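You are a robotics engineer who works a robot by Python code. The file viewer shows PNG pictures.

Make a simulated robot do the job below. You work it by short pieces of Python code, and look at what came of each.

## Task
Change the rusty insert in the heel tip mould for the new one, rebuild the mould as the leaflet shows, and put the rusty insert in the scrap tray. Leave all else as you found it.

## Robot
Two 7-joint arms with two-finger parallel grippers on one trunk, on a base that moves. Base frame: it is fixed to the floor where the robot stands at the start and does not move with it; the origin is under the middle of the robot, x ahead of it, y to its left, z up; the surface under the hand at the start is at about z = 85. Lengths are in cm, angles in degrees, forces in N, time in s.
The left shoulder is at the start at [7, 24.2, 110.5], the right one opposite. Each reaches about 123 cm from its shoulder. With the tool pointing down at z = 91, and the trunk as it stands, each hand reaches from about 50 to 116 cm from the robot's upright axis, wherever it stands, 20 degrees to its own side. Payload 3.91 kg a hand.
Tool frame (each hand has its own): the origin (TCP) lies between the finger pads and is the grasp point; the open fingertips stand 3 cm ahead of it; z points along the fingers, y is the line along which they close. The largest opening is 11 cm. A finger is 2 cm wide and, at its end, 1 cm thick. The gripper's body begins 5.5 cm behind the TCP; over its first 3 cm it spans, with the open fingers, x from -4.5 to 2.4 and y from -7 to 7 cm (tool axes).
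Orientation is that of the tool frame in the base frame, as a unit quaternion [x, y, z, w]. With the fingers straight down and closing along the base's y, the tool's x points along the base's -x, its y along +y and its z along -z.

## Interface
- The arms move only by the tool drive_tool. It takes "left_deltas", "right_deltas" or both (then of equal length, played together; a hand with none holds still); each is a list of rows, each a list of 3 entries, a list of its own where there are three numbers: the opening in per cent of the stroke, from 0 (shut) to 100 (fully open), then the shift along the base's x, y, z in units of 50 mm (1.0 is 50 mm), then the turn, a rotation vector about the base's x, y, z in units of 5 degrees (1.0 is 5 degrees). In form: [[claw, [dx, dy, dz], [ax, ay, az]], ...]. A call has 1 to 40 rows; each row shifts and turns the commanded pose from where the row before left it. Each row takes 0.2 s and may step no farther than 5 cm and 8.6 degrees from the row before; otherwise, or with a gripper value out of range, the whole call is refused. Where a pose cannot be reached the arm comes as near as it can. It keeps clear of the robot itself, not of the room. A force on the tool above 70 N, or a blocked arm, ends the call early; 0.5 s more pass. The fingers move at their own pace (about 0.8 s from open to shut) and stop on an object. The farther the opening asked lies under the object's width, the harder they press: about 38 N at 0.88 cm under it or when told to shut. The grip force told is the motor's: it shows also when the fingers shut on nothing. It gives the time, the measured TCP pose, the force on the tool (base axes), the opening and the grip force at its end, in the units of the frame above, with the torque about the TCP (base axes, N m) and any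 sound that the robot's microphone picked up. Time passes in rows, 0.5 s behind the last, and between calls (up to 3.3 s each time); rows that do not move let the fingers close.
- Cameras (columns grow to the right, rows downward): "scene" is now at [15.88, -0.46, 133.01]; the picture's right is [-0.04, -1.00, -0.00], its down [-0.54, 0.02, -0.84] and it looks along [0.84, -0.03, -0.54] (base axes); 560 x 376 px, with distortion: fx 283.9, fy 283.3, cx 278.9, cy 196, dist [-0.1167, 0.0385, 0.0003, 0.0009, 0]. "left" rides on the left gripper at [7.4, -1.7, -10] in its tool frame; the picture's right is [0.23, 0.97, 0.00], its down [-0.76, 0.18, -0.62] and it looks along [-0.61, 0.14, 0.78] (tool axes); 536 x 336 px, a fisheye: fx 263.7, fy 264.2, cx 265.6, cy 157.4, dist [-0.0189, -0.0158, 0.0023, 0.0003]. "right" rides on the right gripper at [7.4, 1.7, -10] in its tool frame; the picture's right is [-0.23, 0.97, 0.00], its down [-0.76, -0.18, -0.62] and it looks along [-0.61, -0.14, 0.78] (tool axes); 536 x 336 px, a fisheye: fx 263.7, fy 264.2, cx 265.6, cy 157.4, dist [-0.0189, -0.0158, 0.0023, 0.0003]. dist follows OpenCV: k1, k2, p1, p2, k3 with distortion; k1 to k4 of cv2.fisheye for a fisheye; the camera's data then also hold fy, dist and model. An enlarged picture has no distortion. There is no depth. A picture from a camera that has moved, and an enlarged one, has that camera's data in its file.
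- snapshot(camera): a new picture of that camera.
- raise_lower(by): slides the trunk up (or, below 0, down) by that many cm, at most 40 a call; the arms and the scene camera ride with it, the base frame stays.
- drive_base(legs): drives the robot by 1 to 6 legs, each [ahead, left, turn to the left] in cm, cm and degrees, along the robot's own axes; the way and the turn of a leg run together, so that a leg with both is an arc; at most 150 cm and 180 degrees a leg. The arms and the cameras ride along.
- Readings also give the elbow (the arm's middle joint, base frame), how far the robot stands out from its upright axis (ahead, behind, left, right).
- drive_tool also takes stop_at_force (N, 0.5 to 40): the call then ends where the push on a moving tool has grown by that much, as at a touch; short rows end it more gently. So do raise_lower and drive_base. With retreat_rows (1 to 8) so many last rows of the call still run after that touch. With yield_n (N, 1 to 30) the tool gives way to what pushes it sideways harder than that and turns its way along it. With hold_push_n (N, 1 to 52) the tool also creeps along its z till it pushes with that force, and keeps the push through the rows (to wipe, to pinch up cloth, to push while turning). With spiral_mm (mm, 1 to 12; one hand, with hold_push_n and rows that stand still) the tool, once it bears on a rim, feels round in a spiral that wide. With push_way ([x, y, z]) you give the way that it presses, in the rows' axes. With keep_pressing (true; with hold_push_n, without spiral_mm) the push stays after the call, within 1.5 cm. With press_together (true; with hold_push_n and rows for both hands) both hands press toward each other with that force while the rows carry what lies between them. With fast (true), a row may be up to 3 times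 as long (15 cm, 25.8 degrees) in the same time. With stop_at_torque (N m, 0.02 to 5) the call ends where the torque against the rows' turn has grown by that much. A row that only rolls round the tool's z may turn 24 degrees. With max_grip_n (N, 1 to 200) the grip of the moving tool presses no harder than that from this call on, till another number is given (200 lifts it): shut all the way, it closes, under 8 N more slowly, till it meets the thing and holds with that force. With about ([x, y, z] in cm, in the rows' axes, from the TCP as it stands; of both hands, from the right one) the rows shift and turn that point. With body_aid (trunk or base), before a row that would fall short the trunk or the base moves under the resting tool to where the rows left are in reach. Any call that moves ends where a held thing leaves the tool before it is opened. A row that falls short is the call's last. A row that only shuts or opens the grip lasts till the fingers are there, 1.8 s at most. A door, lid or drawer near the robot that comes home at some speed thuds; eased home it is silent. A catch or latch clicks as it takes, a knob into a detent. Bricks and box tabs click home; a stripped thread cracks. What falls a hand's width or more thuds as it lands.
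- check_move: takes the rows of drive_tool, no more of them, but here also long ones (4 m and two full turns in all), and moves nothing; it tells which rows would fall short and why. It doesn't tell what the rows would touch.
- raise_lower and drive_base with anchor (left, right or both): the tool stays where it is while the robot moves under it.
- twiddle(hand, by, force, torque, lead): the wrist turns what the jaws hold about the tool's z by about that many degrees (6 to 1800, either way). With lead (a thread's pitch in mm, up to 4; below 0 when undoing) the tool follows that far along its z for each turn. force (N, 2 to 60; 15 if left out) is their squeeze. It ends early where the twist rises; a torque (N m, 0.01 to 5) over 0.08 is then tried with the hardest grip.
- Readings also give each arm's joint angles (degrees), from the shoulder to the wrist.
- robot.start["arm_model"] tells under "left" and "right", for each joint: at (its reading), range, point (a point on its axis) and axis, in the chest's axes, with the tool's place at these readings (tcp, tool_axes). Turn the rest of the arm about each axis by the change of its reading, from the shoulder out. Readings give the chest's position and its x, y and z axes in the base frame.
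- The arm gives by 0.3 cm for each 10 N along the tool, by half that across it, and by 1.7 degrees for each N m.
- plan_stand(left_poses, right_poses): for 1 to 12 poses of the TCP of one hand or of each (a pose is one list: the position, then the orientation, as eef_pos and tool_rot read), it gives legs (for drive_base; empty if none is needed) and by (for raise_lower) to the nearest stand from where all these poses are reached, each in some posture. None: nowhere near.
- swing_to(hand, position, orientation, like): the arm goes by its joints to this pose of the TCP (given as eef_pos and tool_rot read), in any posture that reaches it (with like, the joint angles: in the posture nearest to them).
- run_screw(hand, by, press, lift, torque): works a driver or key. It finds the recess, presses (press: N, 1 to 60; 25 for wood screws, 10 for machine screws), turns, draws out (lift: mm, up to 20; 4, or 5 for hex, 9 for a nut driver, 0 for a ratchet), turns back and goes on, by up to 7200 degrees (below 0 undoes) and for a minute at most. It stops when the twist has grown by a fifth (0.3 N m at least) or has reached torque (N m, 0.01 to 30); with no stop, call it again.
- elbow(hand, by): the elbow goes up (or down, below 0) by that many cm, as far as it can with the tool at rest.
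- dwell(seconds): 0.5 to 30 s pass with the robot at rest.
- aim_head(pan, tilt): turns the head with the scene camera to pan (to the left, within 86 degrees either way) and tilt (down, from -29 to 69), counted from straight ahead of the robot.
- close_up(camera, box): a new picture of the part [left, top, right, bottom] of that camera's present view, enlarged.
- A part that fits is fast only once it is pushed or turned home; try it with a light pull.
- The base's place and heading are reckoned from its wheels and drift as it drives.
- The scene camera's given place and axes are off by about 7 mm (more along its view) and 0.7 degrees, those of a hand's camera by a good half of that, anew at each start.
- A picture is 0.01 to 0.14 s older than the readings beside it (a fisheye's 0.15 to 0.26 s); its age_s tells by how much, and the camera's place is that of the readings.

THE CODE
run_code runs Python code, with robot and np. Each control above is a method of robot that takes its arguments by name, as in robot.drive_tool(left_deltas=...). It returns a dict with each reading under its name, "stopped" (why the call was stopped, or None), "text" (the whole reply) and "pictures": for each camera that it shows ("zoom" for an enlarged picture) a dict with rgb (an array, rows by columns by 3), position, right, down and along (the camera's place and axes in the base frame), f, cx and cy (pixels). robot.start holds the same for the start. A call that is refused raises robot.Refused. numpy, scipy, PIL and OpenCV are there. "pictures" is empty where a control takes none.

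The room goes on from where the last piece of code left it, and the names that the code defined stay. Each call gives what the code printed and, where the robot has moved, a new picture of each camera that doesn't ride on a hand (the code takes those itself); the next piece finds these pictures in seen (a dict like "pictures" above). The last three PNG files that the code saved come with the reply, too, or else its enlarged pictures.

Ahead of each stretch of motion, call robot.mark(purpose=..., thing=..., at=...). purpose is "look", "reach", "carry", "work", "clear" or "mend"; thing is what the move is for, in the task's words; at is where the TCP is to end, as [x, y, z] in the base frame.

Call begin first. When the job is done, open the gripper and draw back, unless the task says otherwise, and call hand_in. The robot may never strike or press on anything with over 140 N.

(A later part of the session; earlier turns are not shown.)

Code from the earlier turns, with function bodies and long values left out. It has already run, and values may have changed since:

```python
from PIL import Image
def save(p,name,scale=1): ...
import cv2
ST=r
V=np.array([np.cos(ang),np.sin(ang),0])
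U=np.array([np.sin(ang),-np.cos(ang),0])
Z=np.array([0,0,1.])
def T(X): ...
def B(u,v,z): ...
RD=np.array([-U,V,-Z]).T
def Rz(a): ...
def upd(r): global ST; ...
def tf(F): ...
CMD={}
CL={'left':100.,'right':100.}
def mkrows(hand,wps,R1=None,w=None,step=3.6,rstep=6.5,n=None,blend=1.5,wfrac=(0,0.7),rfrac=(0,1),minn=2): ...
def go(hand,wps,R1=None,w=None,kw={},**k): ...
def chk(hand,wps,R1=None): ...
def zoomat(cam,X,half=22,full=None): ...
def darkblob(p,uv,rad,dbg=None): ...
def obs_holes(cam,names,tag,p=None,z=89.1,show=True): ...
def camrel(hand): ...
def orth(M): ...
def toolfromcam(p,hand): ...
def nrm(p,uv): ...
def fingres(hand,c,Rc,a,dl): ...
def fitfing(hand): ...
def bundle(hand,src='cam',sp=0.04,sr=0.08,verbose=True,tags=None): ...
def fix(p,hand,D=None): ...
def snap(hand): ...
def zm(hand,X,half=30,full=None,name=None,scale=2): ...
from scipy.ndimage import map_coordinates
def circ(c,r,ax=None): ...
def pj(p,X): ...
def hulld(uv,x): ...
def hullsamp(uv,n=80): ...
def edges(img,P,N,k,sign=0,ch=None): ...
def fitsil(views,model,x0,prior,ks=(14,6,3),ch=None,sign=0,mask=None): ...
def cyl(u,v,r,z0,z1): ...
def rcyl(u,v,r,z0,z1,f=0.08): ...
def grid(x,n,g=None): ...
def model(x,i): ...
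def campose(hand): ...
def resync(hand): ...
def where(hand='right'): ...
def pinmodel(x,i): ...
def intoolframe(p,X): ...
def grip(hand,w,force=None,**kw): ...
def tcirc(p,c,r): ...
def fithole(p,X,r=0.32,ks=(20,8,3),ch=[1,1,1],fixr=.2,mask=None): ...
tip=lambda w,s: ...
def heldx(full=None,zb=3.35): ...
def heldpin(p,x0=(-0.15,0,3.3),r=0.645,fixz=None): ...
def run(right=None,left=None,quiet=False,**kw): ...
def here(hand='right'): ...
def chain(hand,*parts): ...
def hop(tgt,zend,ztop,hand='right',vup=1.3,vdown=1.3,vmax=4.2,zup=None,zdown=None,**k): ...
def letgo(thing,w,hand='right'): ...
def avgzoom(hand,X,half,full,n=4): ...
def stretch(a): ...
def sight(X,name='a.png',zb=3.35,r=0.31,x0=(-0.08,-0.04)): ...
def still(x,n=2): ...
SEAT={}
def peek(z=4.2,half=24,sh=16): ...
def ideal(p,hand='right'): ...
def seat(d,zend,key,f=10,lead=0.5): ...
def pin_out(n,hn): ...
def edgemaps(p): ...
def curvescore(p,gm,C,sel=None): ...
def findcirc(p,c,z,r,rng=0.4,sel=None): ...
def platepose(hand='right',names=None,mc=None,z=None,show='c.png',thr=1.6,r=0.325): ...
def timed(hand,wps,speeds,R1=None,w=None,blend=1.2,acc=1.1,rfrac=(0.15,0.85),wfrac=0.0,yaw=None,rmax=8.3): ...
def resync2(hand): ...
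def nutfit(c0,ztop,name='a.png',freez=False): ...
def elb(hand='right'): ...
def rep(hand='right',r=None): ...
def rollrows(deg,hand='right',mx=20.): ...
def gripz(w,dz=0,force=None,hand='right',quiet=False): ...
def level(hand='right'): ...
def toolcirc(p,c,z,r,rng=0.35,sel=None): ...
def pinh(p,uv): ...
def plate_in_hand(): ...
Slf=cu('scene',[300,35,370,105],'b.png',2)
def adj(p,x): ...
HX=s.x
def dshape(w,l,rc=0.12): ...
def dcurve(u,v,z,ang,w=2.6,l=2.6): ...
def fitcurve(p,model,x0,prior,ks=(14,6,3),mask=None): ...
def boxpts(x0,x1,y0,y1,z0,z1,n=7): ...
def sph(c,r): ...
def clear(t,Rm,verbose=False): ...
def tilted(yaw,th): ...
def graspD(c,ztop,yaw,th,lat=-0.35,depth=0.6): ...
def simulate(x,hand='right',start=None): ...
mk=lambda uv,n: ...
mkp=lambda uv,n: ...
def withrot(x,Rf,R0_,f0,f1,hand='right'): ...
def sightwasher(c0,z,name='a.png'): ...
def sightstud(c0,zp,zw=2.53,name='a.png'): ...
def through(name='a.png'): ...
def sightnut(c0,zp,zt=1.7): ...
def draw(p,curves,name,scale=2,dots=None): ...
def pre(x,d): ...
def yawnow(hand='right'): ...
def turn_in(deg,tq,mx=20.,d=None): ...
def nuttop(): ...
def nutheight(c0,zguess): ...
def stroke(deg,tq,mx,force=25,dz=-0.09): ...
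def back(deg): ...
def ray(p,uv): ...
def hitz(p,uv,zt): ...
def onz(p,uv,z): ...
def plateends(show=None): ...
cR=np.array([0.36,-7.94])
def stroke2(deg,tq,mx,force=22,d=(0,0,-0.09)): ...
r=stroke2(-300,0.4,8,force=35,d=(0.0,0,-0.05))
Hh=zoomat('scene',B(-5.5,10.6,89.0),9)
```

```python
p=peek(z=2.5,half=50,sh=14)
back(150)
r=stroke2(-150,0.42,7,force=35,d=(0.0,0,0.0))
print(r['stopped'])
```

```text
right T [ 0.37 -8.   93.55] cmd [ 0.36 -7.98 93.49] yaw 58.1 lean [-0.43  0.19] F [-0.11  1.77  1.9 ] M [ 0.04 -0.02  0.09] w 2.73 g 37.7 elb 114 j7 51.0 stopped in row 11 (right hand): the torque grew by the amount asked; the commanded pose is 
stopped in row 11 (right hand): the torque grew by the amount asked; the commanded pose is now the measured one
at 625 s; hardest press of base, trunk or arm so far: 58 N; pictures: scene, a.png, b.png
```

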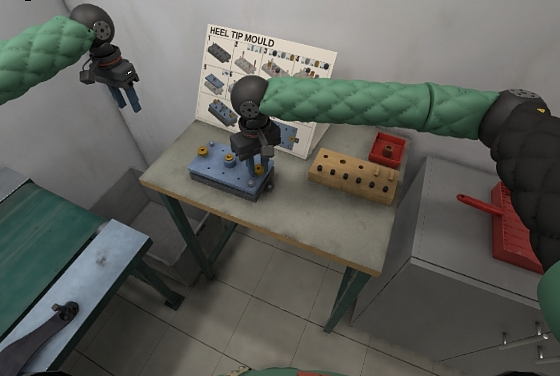

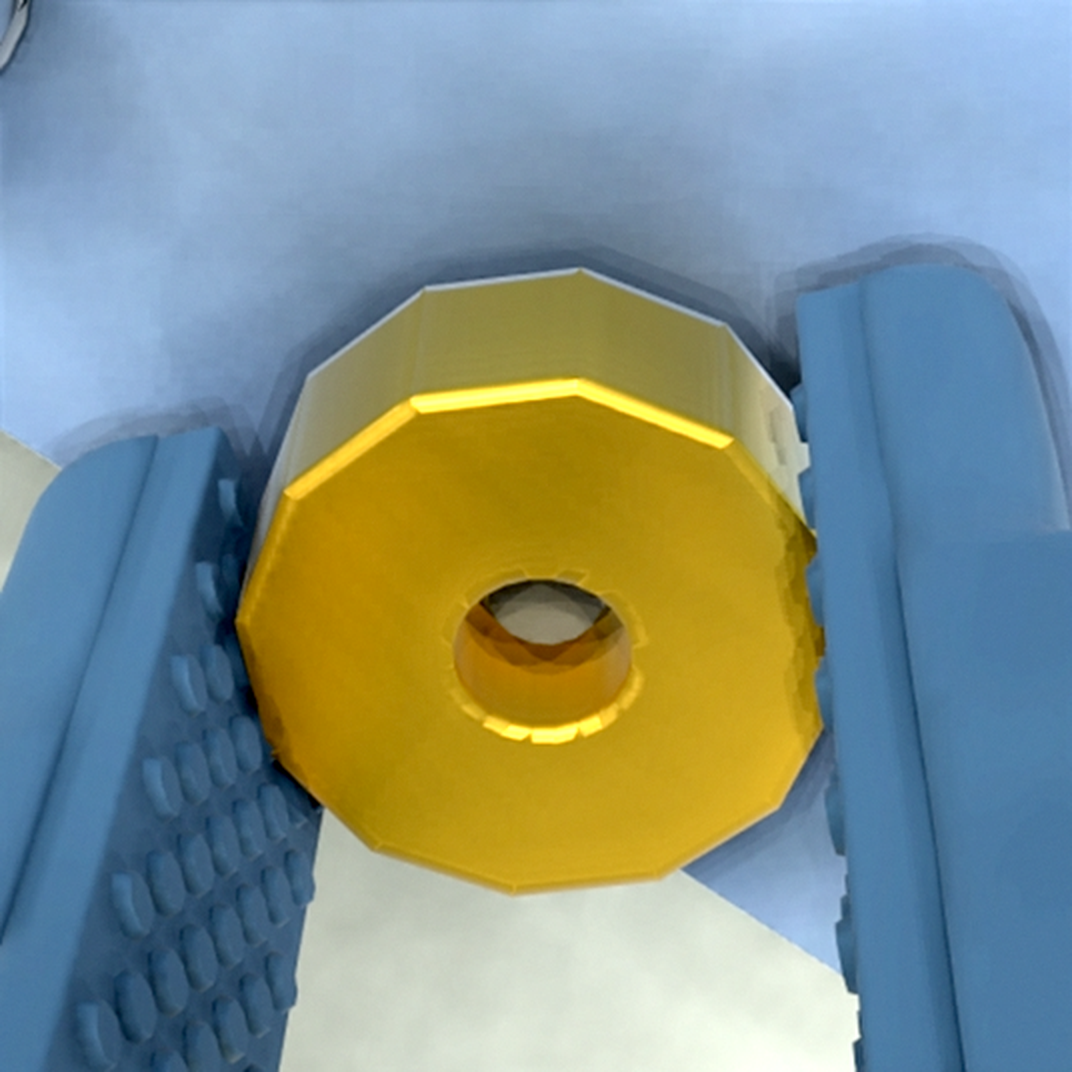

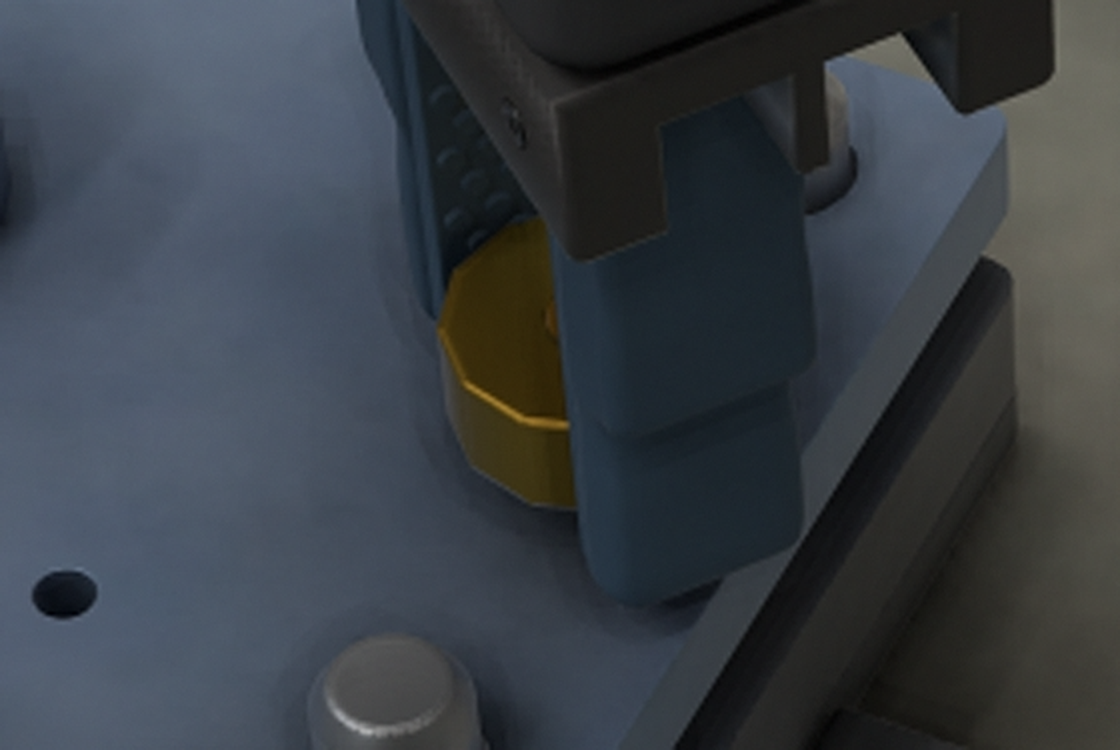

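```python
letgo('right thumb nut',3.9)
cL=np.array([0.44,9.17])
robot.mark(purpose='reach',thing='left thumb nut',at=B(*cL,93.5).tolist())
y0=np.degrees(np.arctan2(-CMD['right'][1][:,0]@V,-CMD['right'][1][:,0]@U))
r=run(right=still(hop(cL,96.0,97.5,zup=96.0,zdown=96.6,vup=1.1,yaw=205-y0),3))
x=nutfit(cL,91.85,freez=True)
E5=plateends('b.png')
```

```text
right T [ 0.47 -8.02 93.47] cmd [ 0.36 -7.98 93.49] yaw 58.1 lean [-0.41  0.03] F [ 0.42  0.01 -0.8 ] M [0.01 0.02 0.01] w 3.92 g 0.1 elb 114 j7 51.0  
right T [ 0.46  9.09 96.05] cmd [ 0.44  9.17 96.  ] yaw -155.3 lean [ 0.31 -0.63] F [ 0.06  0.35 -0.1 ] M [ 0.   -0.01  0.  ] w 3.92 g 0.1 elb 120 j7 -98.0  
  nut [ 0.36  9.38 26.34 91.87] 0.23 bore [0.36 9.39]
at 632 s; hardest press of base, trunk or arm so far: 58 N; pictures: scene, a.png, b.png
```

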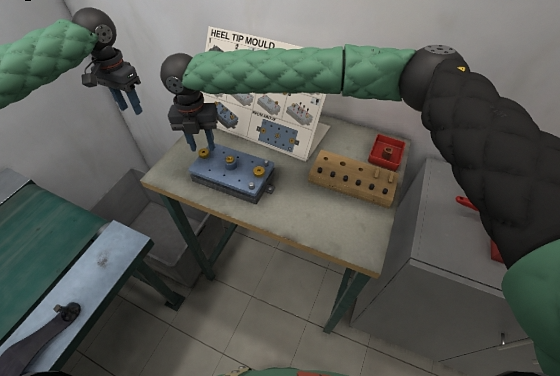

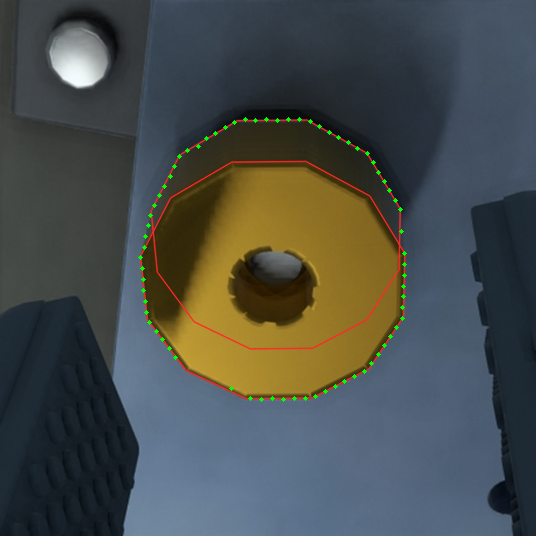

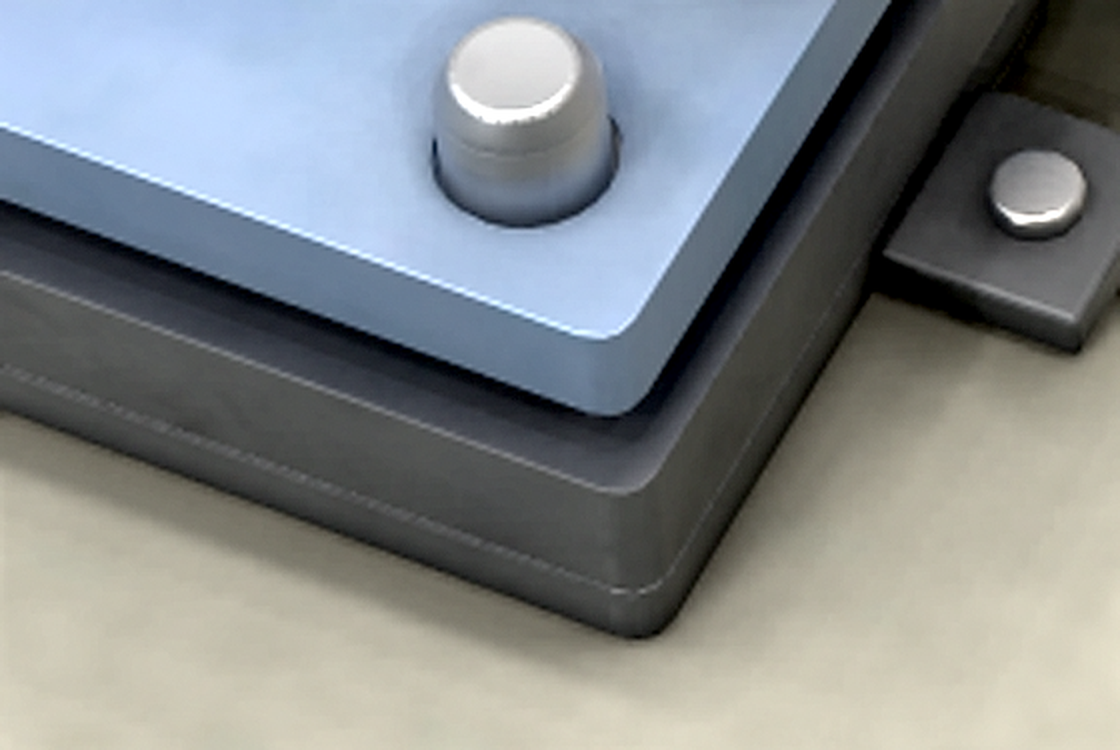

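```python
cL=np.array([0.42,9.21])
r=run(right=timed('right',[B(*cL,94.7),B(*cL,93.52)],[1.0,1.0],yaw=16.4,rfrac=(0.0,0.6),blend=0.3))
r=gripz(0,force=35)
robot.mark(purpose='work',thing='left thumb nut',at=B(0.45,9.16,93.47).tolist())
r=turn_in(-250,0.42,mx=8,d=0.03*U-0.05*V-0.05*Z)
print(r['stopped'])
E6=plateends('b.png')
Hh=zoomat('scene',B(-5.5,10.6,89.0),9); Hh['rgb']=stretch(np.mean([zoomat('scene',B(-5.5,10.6,89.0),9)['rgb'] for i in range(4)],0)); save(Hh,'a.png',2)
```

```text
right T [ 0.31  9.17 93.59] cmd [ 0.42  9.21 93.52] yaw -139.0 lean [ 0.15 -0.49] F [ 0.41  0.72 -0.4 ] M [ 0.01 -0.02 -0.02] w 3.92 g 0.1 elb 119 j7 -114.4  
right T [ 0.31  9.18 93.62] cmd [ 0.42  9.21 93.52] yaw -139.0 lean [ 0.15 -0.65] F [ 0.5  -0.06  0.4 ] M [-0.02 -0.04 -0.02] w 2.78 g 37.7 elb 120 j7 -114.4  
right T [ 0.41  9.28 93.63] cmd [ 0.45  9.16 93.47] yaw 84.8 lean [-0.27  0.5 ] F [-1.73  1.52 -0.7 ] M [-0.05 -0.09 -0.08] w 2.7 g 38.1 elb 114 j7 20.5 stopped in row 21 (right hand): the torque grew by the amount asked; the commanded pose is 
stopped in row 21 (right hand): the torque grew by the amount asked; the commanded pose is now the measured one
at 638 s; hardest press of base, trunk or arm so far: 58 N; pictures: scene, b.png, a.png
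```

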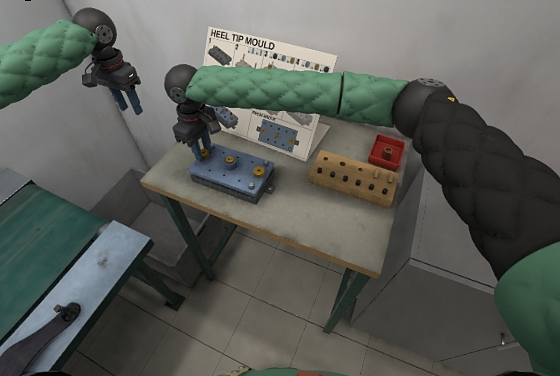

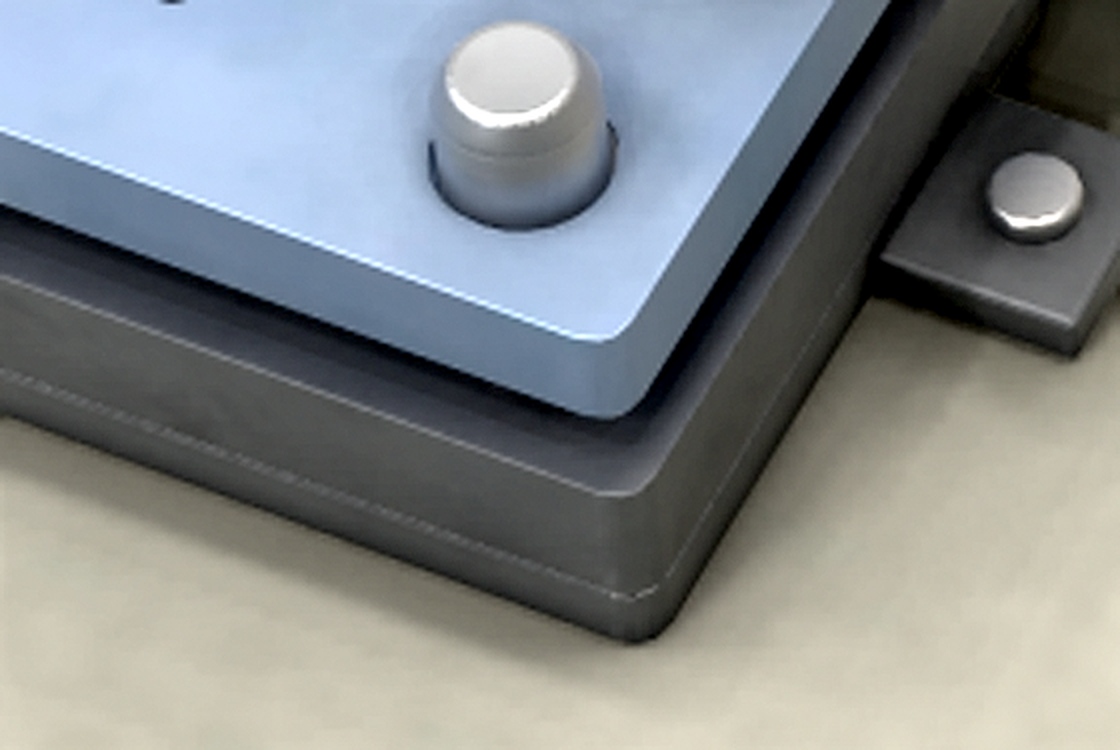

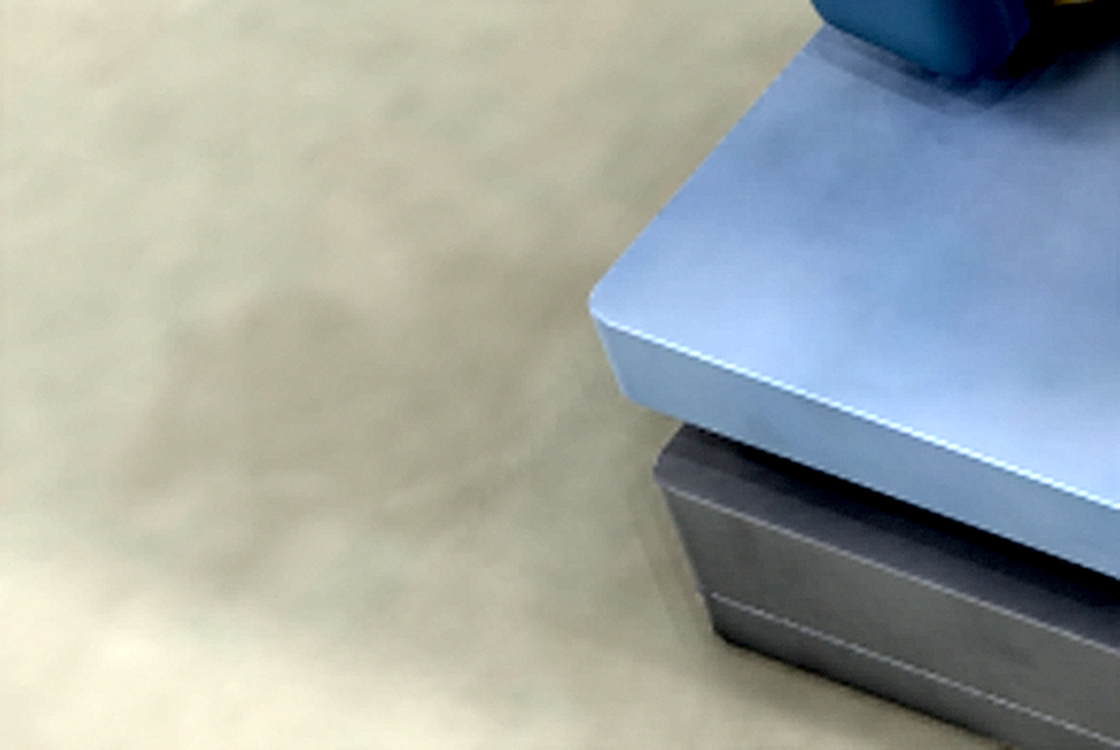

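```python
import types
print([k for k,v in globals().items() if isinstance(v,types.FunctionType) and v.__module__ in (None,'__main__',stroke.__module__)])
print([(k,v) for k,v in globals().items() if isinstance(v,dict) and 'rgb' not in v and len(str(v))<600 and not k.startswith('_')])
Hb=zoomat('scene',B(10,-31,88.5),55); Hb['rgb']=stretch(np.mean([zoomat('scene',B(10,-31,88.5),55)['rgb'] for i in range(4)],0)); save(Hb,'a.png',2)
save(Slf,'b.png',2)
```

```text
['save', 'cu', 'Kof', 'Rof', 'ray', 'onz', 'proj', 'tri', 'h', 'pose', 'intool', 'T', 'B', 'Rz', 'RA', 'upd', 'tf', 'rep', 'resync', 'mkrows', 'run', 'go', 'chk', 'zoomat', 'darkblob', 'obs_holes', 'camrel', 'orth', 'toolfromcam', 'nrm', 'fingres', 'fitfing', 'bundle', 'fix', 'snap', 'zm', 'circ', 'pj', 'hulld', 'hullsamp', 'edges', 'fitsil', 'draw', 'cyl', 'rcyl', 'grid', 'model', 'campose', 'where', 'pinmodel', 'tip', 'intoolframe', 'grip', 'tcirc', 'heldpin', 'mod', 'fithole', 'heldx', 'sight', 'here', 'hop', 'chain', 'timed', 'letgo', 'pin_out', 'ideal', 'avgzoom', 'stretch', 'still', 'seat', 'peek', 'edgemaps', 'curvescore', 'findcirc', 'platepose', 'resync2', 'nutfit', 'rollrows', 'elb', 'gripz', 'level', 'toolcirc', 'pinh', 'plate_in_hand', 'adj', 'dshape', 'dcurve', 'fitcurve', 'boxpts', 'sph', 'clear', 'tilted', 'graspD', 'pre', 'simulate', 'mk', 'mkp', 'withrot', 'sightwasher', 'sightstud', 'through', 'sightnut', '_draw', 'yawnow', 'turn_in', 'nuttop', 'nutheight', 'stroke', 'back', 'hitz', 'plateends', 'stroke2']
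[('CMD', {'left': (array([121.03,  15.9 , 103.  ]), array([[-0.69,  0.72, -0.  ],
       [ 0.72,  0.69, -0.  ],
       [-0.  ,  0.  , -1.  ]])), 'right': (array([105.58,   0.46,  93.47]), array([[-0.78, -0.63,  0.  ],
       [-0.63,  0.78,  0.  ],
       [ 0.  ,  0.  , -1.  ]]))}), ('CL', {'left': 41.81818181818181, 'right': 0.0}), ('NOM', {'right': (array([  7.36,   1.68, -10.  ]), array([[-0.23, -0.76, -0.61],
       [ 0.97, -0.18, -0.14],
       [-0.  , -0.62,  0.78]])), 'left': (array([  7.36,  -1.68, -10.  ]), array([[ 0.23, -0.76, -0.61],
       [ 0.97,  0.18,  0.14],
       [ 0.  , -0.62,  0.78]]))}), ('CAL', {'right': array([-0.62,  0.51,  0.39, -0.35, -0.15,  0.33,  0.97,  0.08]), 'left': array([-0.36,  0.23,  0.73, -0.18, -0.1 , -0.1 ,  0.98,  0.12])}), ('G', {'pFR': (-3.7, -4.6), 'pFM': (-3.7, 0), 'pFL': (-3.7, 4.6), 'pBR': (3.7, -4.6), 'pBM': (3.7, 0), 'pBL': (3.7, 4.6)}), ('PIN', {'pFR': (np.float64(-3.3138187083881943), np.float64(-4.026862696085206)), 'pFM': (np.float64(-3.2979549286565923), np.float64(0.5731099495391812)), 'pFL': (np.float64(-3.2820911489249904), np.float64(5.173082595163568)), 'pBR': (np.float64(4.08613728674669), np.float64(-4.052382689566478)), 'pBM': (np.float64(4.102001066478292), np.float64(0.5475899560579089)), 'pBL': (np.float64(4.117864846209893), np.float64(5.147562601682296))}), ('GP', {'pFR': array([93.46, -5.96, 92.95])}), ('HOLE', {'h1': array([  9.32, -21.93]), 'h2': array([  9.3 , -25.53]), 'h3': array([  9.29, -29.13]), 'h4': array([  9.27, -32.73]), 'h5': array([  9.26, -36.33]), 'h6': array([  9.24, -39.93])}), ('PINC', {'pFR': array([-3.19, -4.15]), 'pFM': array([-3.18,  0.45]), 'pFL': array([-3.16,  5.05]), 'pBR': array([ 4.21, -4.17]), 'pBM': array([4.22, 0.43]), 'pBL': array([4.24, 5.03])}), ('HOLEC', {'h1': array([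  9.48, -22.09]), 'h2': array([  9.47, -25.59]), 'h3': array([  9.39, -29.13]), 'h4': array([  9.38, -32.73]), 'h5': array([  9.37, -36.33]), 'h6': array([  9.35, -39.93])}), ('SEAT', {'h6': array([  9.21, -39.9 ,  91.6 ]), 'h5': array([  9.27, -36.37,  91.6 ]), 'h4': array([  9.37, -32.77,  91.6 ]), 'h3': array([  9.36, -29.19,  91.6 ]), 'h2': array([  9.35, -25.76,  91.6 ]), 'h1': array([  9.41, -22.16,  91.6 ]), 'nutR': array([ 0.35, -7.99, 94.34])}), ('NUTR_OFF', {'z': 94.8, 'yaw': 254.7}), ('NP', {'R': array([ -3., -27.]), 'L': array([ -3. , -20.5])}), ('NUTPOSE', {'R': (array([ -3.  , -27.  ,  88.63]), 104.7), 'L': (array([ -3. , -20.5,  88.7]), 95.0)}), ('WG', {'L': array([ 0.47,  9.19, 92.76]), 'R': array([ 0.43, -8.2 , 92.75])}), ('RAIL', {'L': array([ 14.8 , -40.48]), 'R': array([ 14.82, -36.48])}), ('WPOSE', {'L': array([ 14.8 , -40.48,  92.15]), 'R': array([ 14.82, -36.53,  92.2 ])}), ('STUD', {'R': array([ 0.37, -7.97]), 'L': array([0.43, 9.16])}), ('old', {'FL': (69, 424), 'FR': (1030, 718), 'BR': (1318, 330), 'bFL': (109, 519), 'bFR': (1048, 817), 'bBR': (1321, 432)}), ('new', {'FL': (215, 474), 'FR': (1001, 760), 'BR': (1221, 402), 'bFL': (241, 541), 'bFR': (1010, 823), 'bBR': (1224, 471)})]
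at 638 s; hardest press of base, trunk or arm so far: 58 N; pictures: a.png, b.png
```

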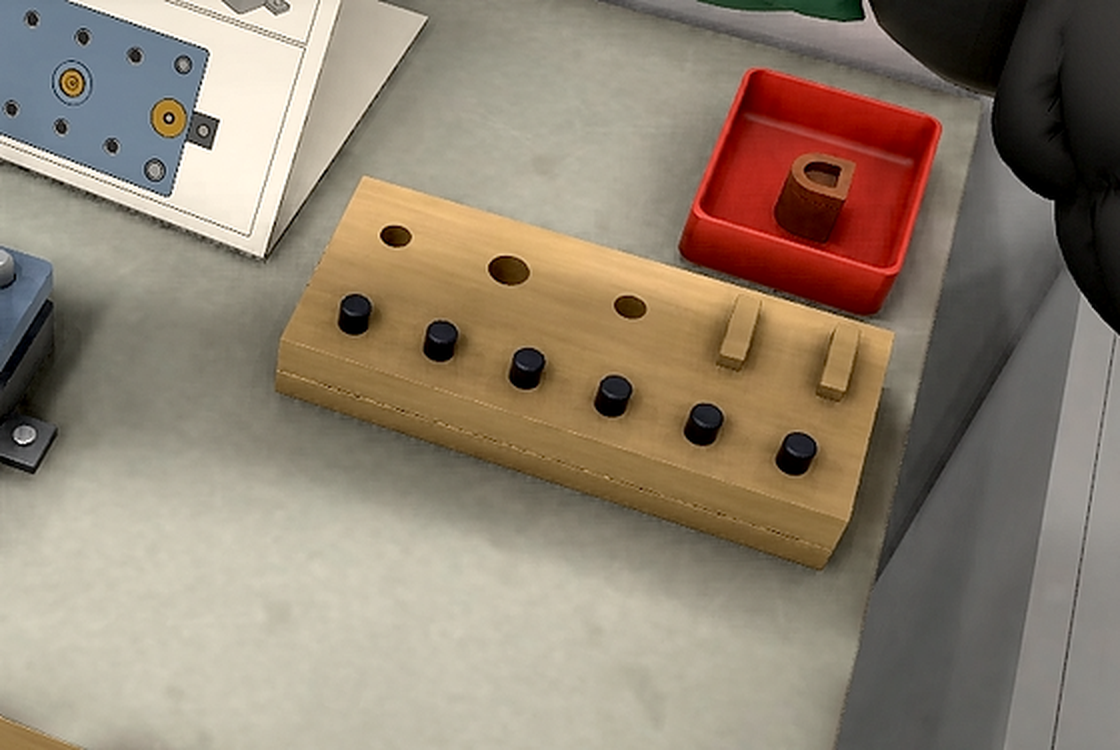

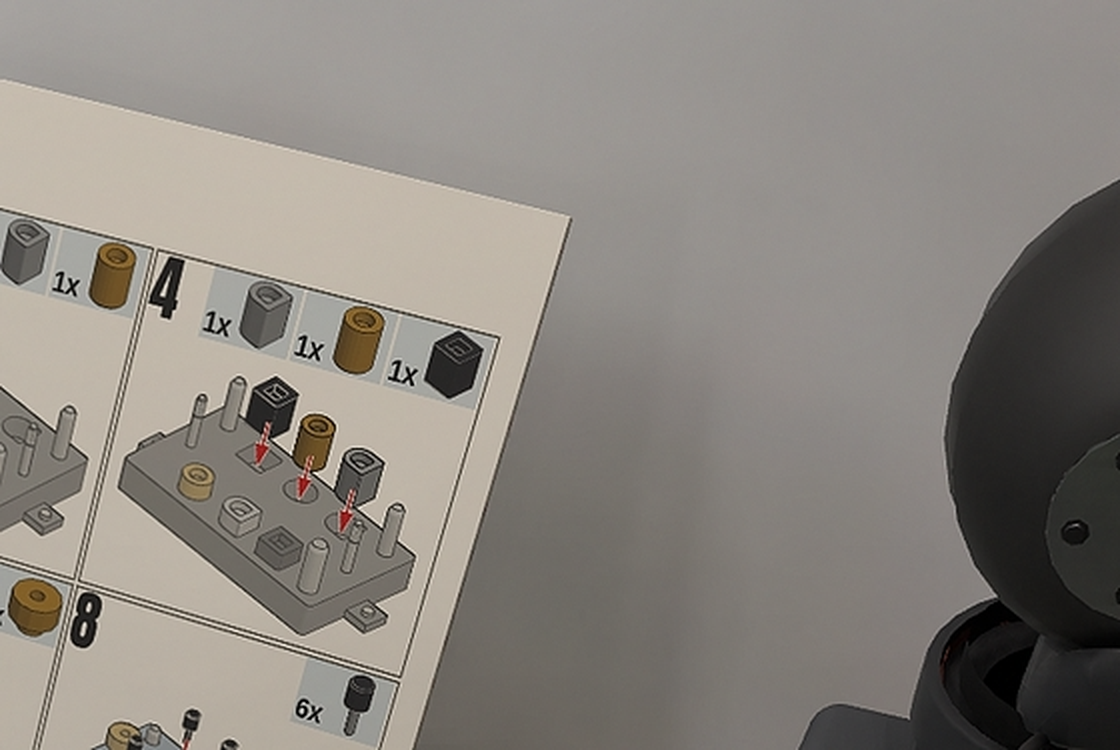

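```python
tiles=[];PB={}
for i in range(6):
    hn='h%d'%(i+1); c0=np.array([9.33,-21.98-3.6*i])
    q=adj(zoomat('scene',B(*c0,89),7),HX); q['rgb']=stretch(np.mean([zoomat('scene',B(*c0,89),7)['rgb'] for k in range(3)],0))
    x,e,E=fitsil([q],lambda x,k:rcyl(x[0],x[1],0.645,88.3,88.3+x[2]),[*c0,1.13],[.5,.5,.2],ks=(24,10,4))
    PB[hn]=x[:2]; print(hn,x,round(e,2),SEAT[hn])
    draw(q,[circ(B(x[0],x[1],88.3),.645),circ(B(x[0],x[1],88.3+x[2]),.645)],'c.png',1); tiles.append(np.array(Image.open('c.png').convert('RGB')))
Image.fromarray(np.vstack([np.hstack(tiles[:3]),np.hstack(tiles[3:])])).save('c.png')
```

```text
h1 [  9.39 -22.01   1.12] 0.41 [  9.41 -22.16  91.6 ]
h2 [  9.4  -25.67   1.13] 0.29 [  9.35 -25.76  91.6 ]
h3 [  9.36 -29.28   1.12] 0.25 [  9.36 -29.19  91.6 ]
h4 [  9.31 -32.81   1.12] 0.26 [  9.37 -32.77  91.6 ]
h5 [  9.3  -36.42   1.12] 0.27 [  9.27 -36.37  91.6 ]
h6 [  9.27 -40.03   1.12] 0.31 [  9.21 -39.9   91.6 ]
at 638 s; hardest press of base, trunk or arm so far: 58 N; pictures: c.png
```

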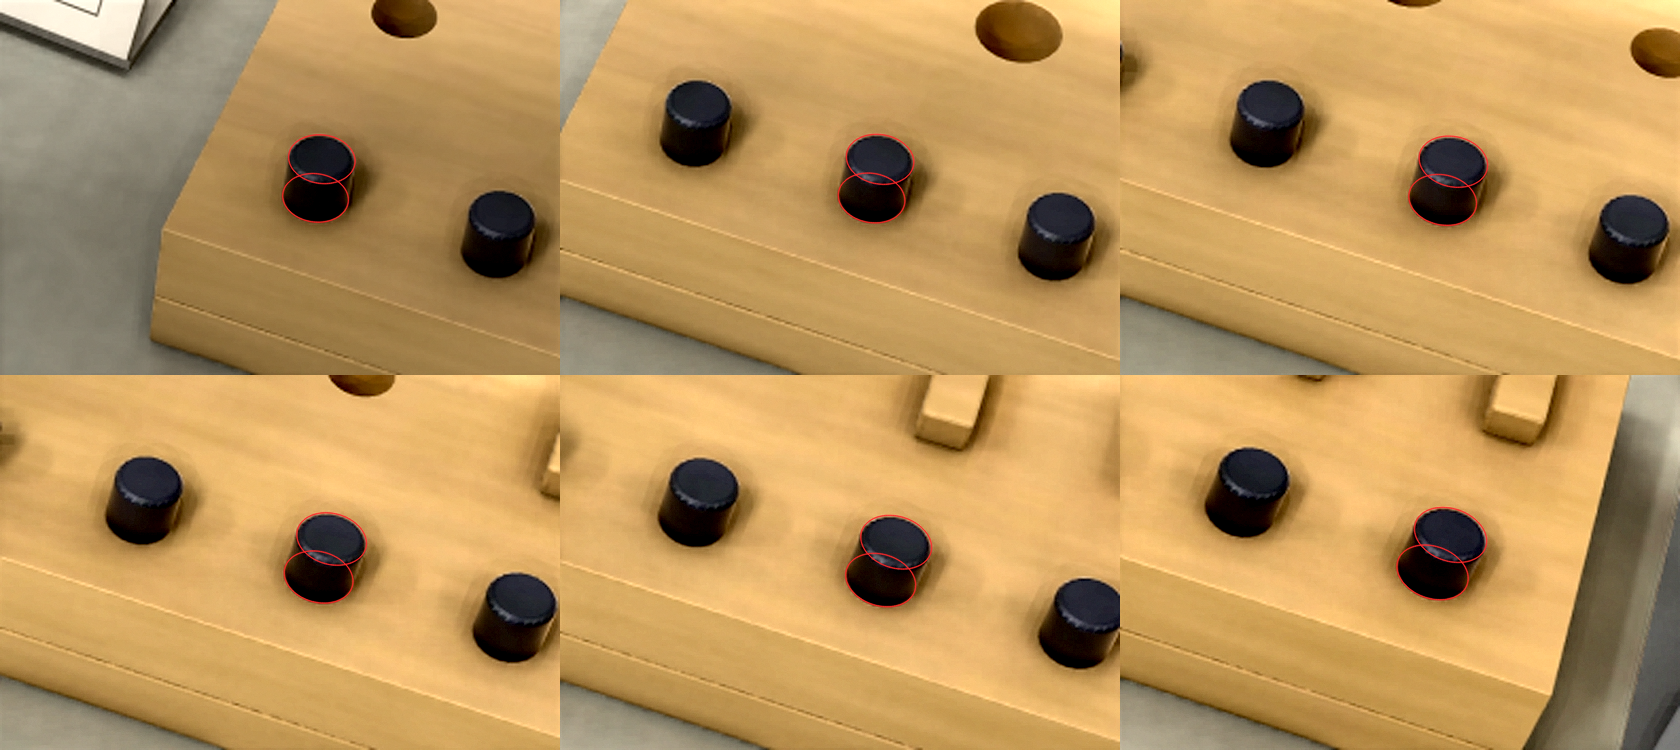

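```python
letgo('left thumb nut',3.9)
GRIPB={hn:(PB[hn]+SEAT[hn][:2])/2 for hn in PB}
def pin_fetch(hn,first=False):
    robot.mark(purpose='reach',thing='core pin',at=B(*GRIPB[hn],91.55).tolist())
    kw=dict(R1=RD,w=2.3,wfrac=0.25,zup=96.0) if first else dict(zup=95.6)
    r=run(right=hop(GRIPB[hn],91.55,97.5,zdown=94.0,vup=1.2,vdown=1.1,**kw)); assert not r['stopped']
    grip('right',0,25); assert 1.05<ST['right_width']<1.35
def pin_carry(n,tg):
    robot.mark(purpose='carry',thing='core pin',at=B(*tg,93.0).tolist())
    r=run(right=still(hop(tg,95.6,98.8,zup=94.6,zdown=97.6,vup=1.0,vdown=1.0),4)); assert not r['stopped']
pin_fetch('h1',True)
p=peek(z=3,half=36,sh=12)
```

```text
right T [ 0.43  9.3  93.66] cmd [ 0.45  9.16 93.47] yaw 84.7 lean [-0.32  0.4 ] F [ 0.91  0.23 -1.2 ] M [-0.04 -0.02 -0.01] w 3.91 g 0.0 elb 115 j7 20.4  
right T [  9.38 -21.98  91.55] cmd [  9.4  -22.08  91.55] yaw -0.2 lean [0.38 0.28] F [-0.07 -0.21 -0.5 ] M [ 0.01 -0.01 -0.02] w 2.31 g 0.1 elb 111 j7 95.9  
right T [  9.41 -21.98  91.57] cmd [  9.4  -22.08  91.55] yaw -0.2 lean [0.42 0.18] F [-0.57 -0.01  0.1 ] M [0.03 0.03 0.03] w 1.18 g 23.7 elb 111 j7 95.8
at 645 s; hardest press of base, trunk or arm so far: 58 N; pictures: scene, a.png, b.png
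```

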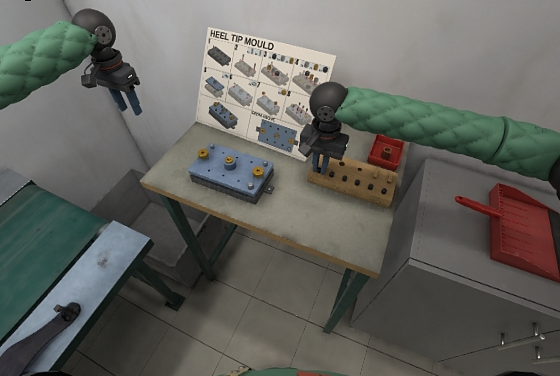

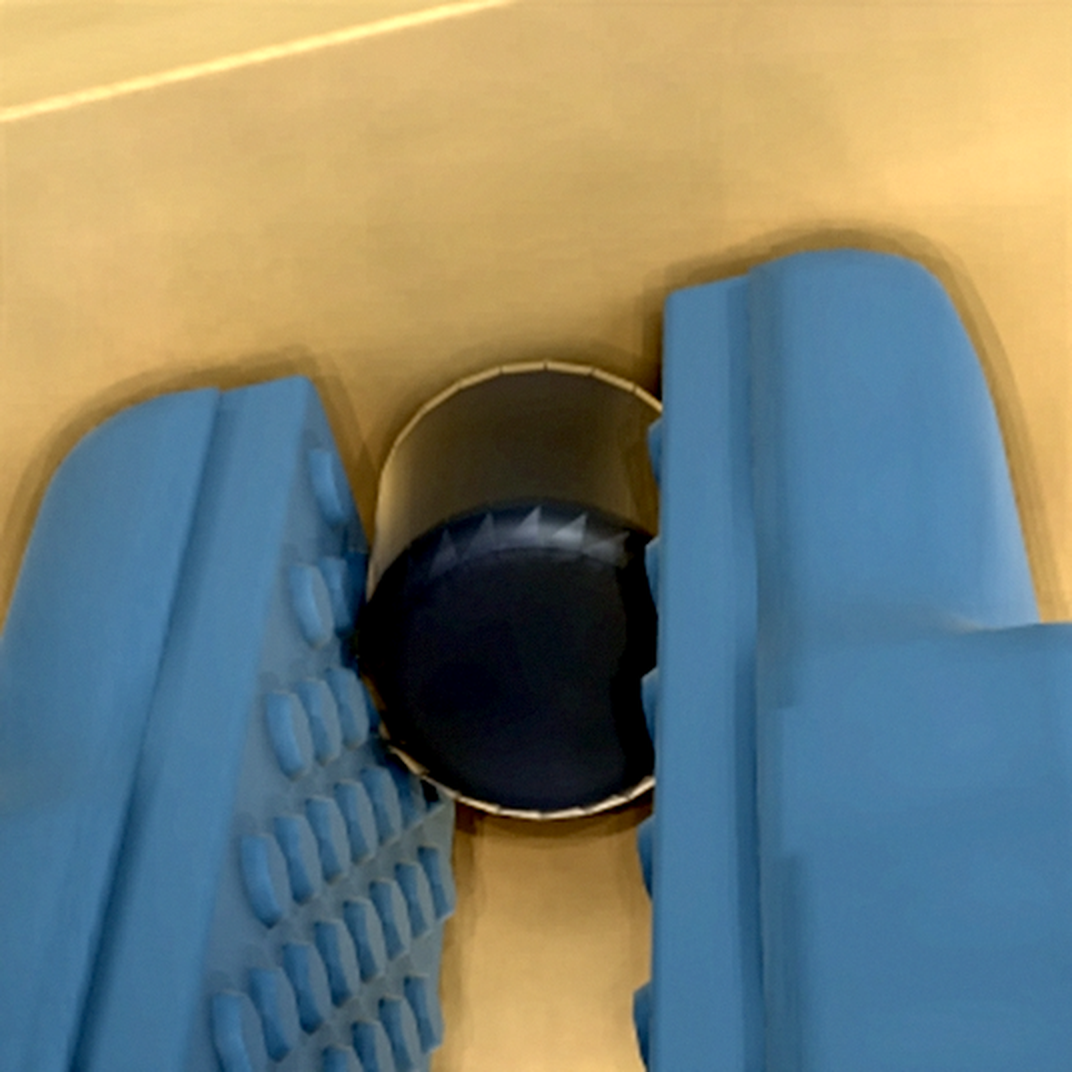

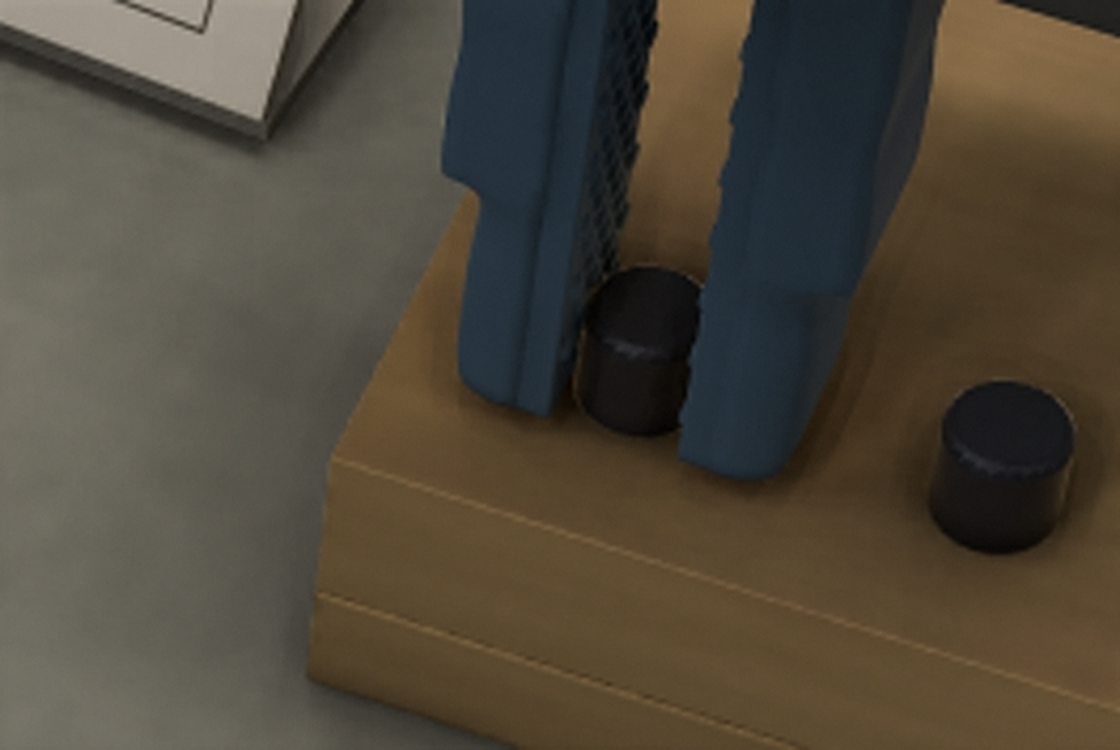

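```python
def pin_carry(n,tg,ztop=98.3):
    robot.mark(purpose='carry',thing='core pin',at=B(*tg,93.0).tolist())
    r=run(right=still(hop(tg,95.7,ztop,zup=94.6,zdown=97.2,vup=1.0,vdown=0.9),4)); assert not r['stopped']
tg=np.array([4.17,5.1]); pin_carry('pBL',tg)
pp=platepose(show=None)
d,x,y,s=sight(B(*grid([pp[0],pp[1],pp[3]],'pBL'),89.75),zb=3.3)
def leftview(X,name='b.png',half=9):
    L=snap('left'); q=avgzoom('left',X,half,L,3); q['rgb']=stretch(q['rgb']); 
    if name: save(q,name,2)
    return q
QL=leftview(B(*tg,90.7))
```

```text
right T [ 4.07  5.28 95.83] cmd [ 4.17  5.1  95.7 ] yaw -0.2 lean [0.42 0.18] F [-0.29  0.28  0.5 ] M [-0.01 -0.   -0.01] w 1.18 g 22.8 elb 112 j7 102.2  
  plate [ 0.51  0.49 89.69 -0.65] ['pFR', 'pFM', 'pBR', 'pBM', 'pBL'] res [1.05 0.72 0.21 0.6  0.26]
  tip [ 0.04 -0.02] 9.1 hole [4.22 5.07] 17.7 shift [ 0.07 -0.02] z 95.7
at 648 s; hardest press of base, trunk or arm so far: 58 N; pictures: scene, a.png, b.png
```

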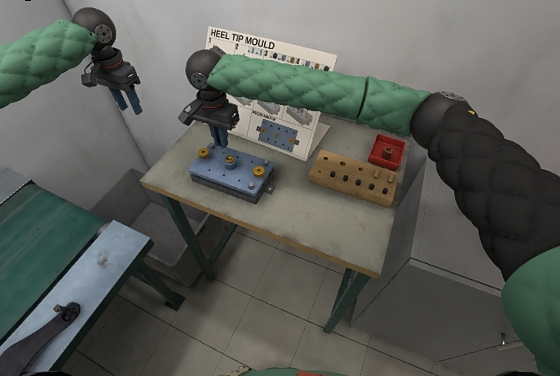

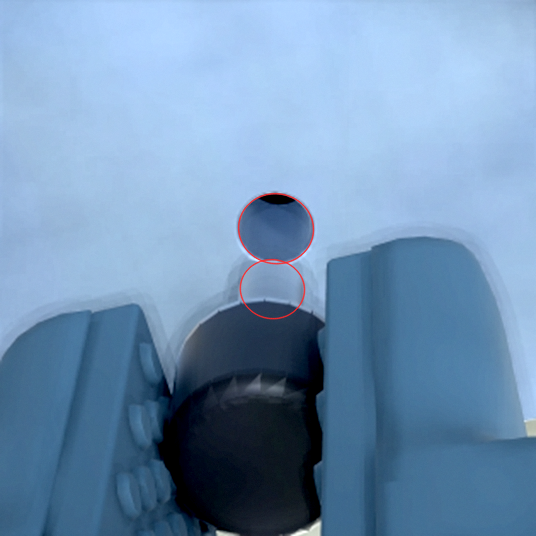

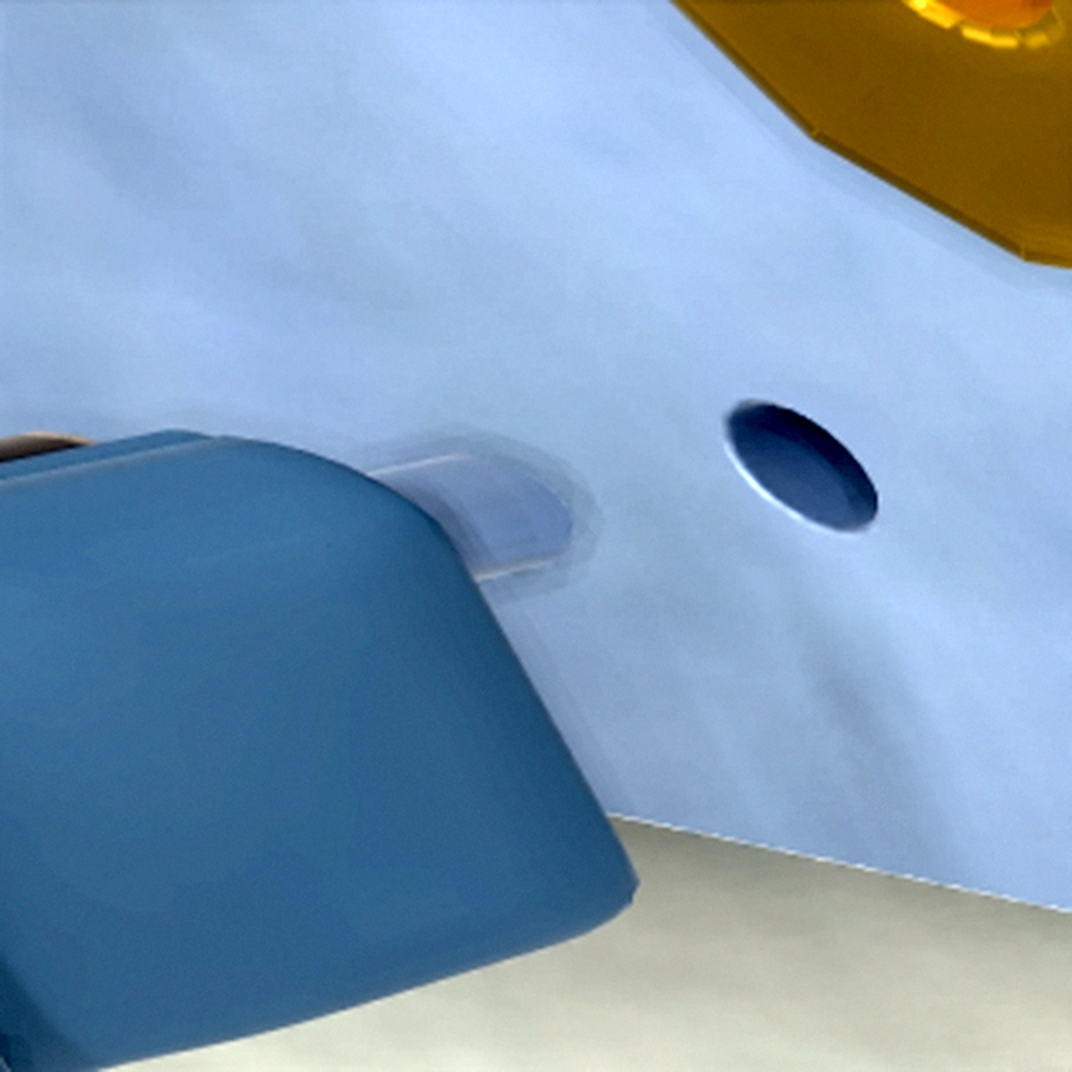

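```python
def lat(q,uv,Xh,z):
    # sideways offset (cm) of the ray through uv from the vertical through Xh
    o=T(q['position']); e=np.array(Xh[:2])-o[:2]; e/=np.linalg.norm(e); n=np.array([-e[1],e[0]])
    d=tf(ray(q,uv)); s=np.linalg.norm(np.array(Xh[:2])-o[:2])/(d[:2]@e); return (o[:2]+s*d[:2]-Xh[:2])@n,n,o[2]+s*d[2]
def leftoff(q,c0,ztip,name='b.png',zp=89.8):
    hc,sc=findcirc(q,c0,zp,0.315,rng=0.6)
    o=T(q['position']); e=hc-o[:2]; e/=np.linalg.norm(e); n=np.array([-e[1],e[0]])
    g=cv2.GaussianBlur(q['rgb'].astype(np.float32),(0,0),1.0)
    zs=np.linspace(ztip+0.25,ztip+0.52,14); offs=np.arange(-0.6,0.6001,0.005)
    prof=np.array([[map_coordinates(g[...,c],pj(q,np.array([B(*(hc+n*a),z) for z in zs]))[:,::-1].T,order=1).mean() for c in range(3)] for a in offs])
    gr=np.sqrt(np.linalg.norm(np.gradient(prof,axis=0),axis=1)); gr=np.convolve(gr,np.ones(7)/7,'same')
    k=50; sc2=gr[:-2*k]+gr[2*k:]; a=offs[k+np.argmax(sc2)]
    im=np.clip(q['rgb'],0,255).astype(np.uint8).copy(); im=cv2.resize(im,None,fx=2,fy=2,interpolation=cv2.INTER_CUBIC)
    P=lambda X:np.round(pj(q,np.array(X))*2+0.5).astype(np.int32)
    cv2.polylines(im,[P(circ(B(*hc,zp),.315))],True,(255,0,0),1)
    for s_ in(-.25,.25): cv2.polylines(im,[P([B(*(hc+n*(a+s_)),z) for z in (zp,ztip+0.2)])],False,(255,0,0),1)
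    if name: Image.fromarray(im).save(name)
    print('  left: hole',hc,round(sc,1),'pin is off by',round(a,3),'along',n); return a,n,hc
a,n,hc=leftoff(QL,tg,90.85)
for uv in [(375,473),(455,455),(478,578),(550,563),(801,466),(572,520)]: print(uv,lat(QL,np.array(uv)/2,hc,0))
```

```text
left: hole [3.75 5.31] 4.2 pin is off by -0.1 along [0.91 0.41]
(375, 473) (np.float64(-0.35475604525139187), array([0.91, 0.41]), np.float64(91.50116926022639))
(455, 455) (np.float64(-0.35369450056572904), array([0.91, 0.41]), np.float64(91.14287747767625))
(478, 578) (np.float64(0.12350736812227706), array([0.91, 0.41]), np.float64(91.4977863451706))
(550, 563) (np.float64(0.13541961948428494), array([0.91, 0.41]), np.float64(91.17504474621322))
(801, 466) (np.float64(0.003178652003475211), array([0.91, 0.41]), np.float64(89.80674553222046))
(572, 520) (np.float64(-0.005958134056175174), array([0.91, 0.41]), np.float64(90.9343241747595))
at 648 s; hardest press of base, trunk or arm so far: 58 N; pictures: b.png
```

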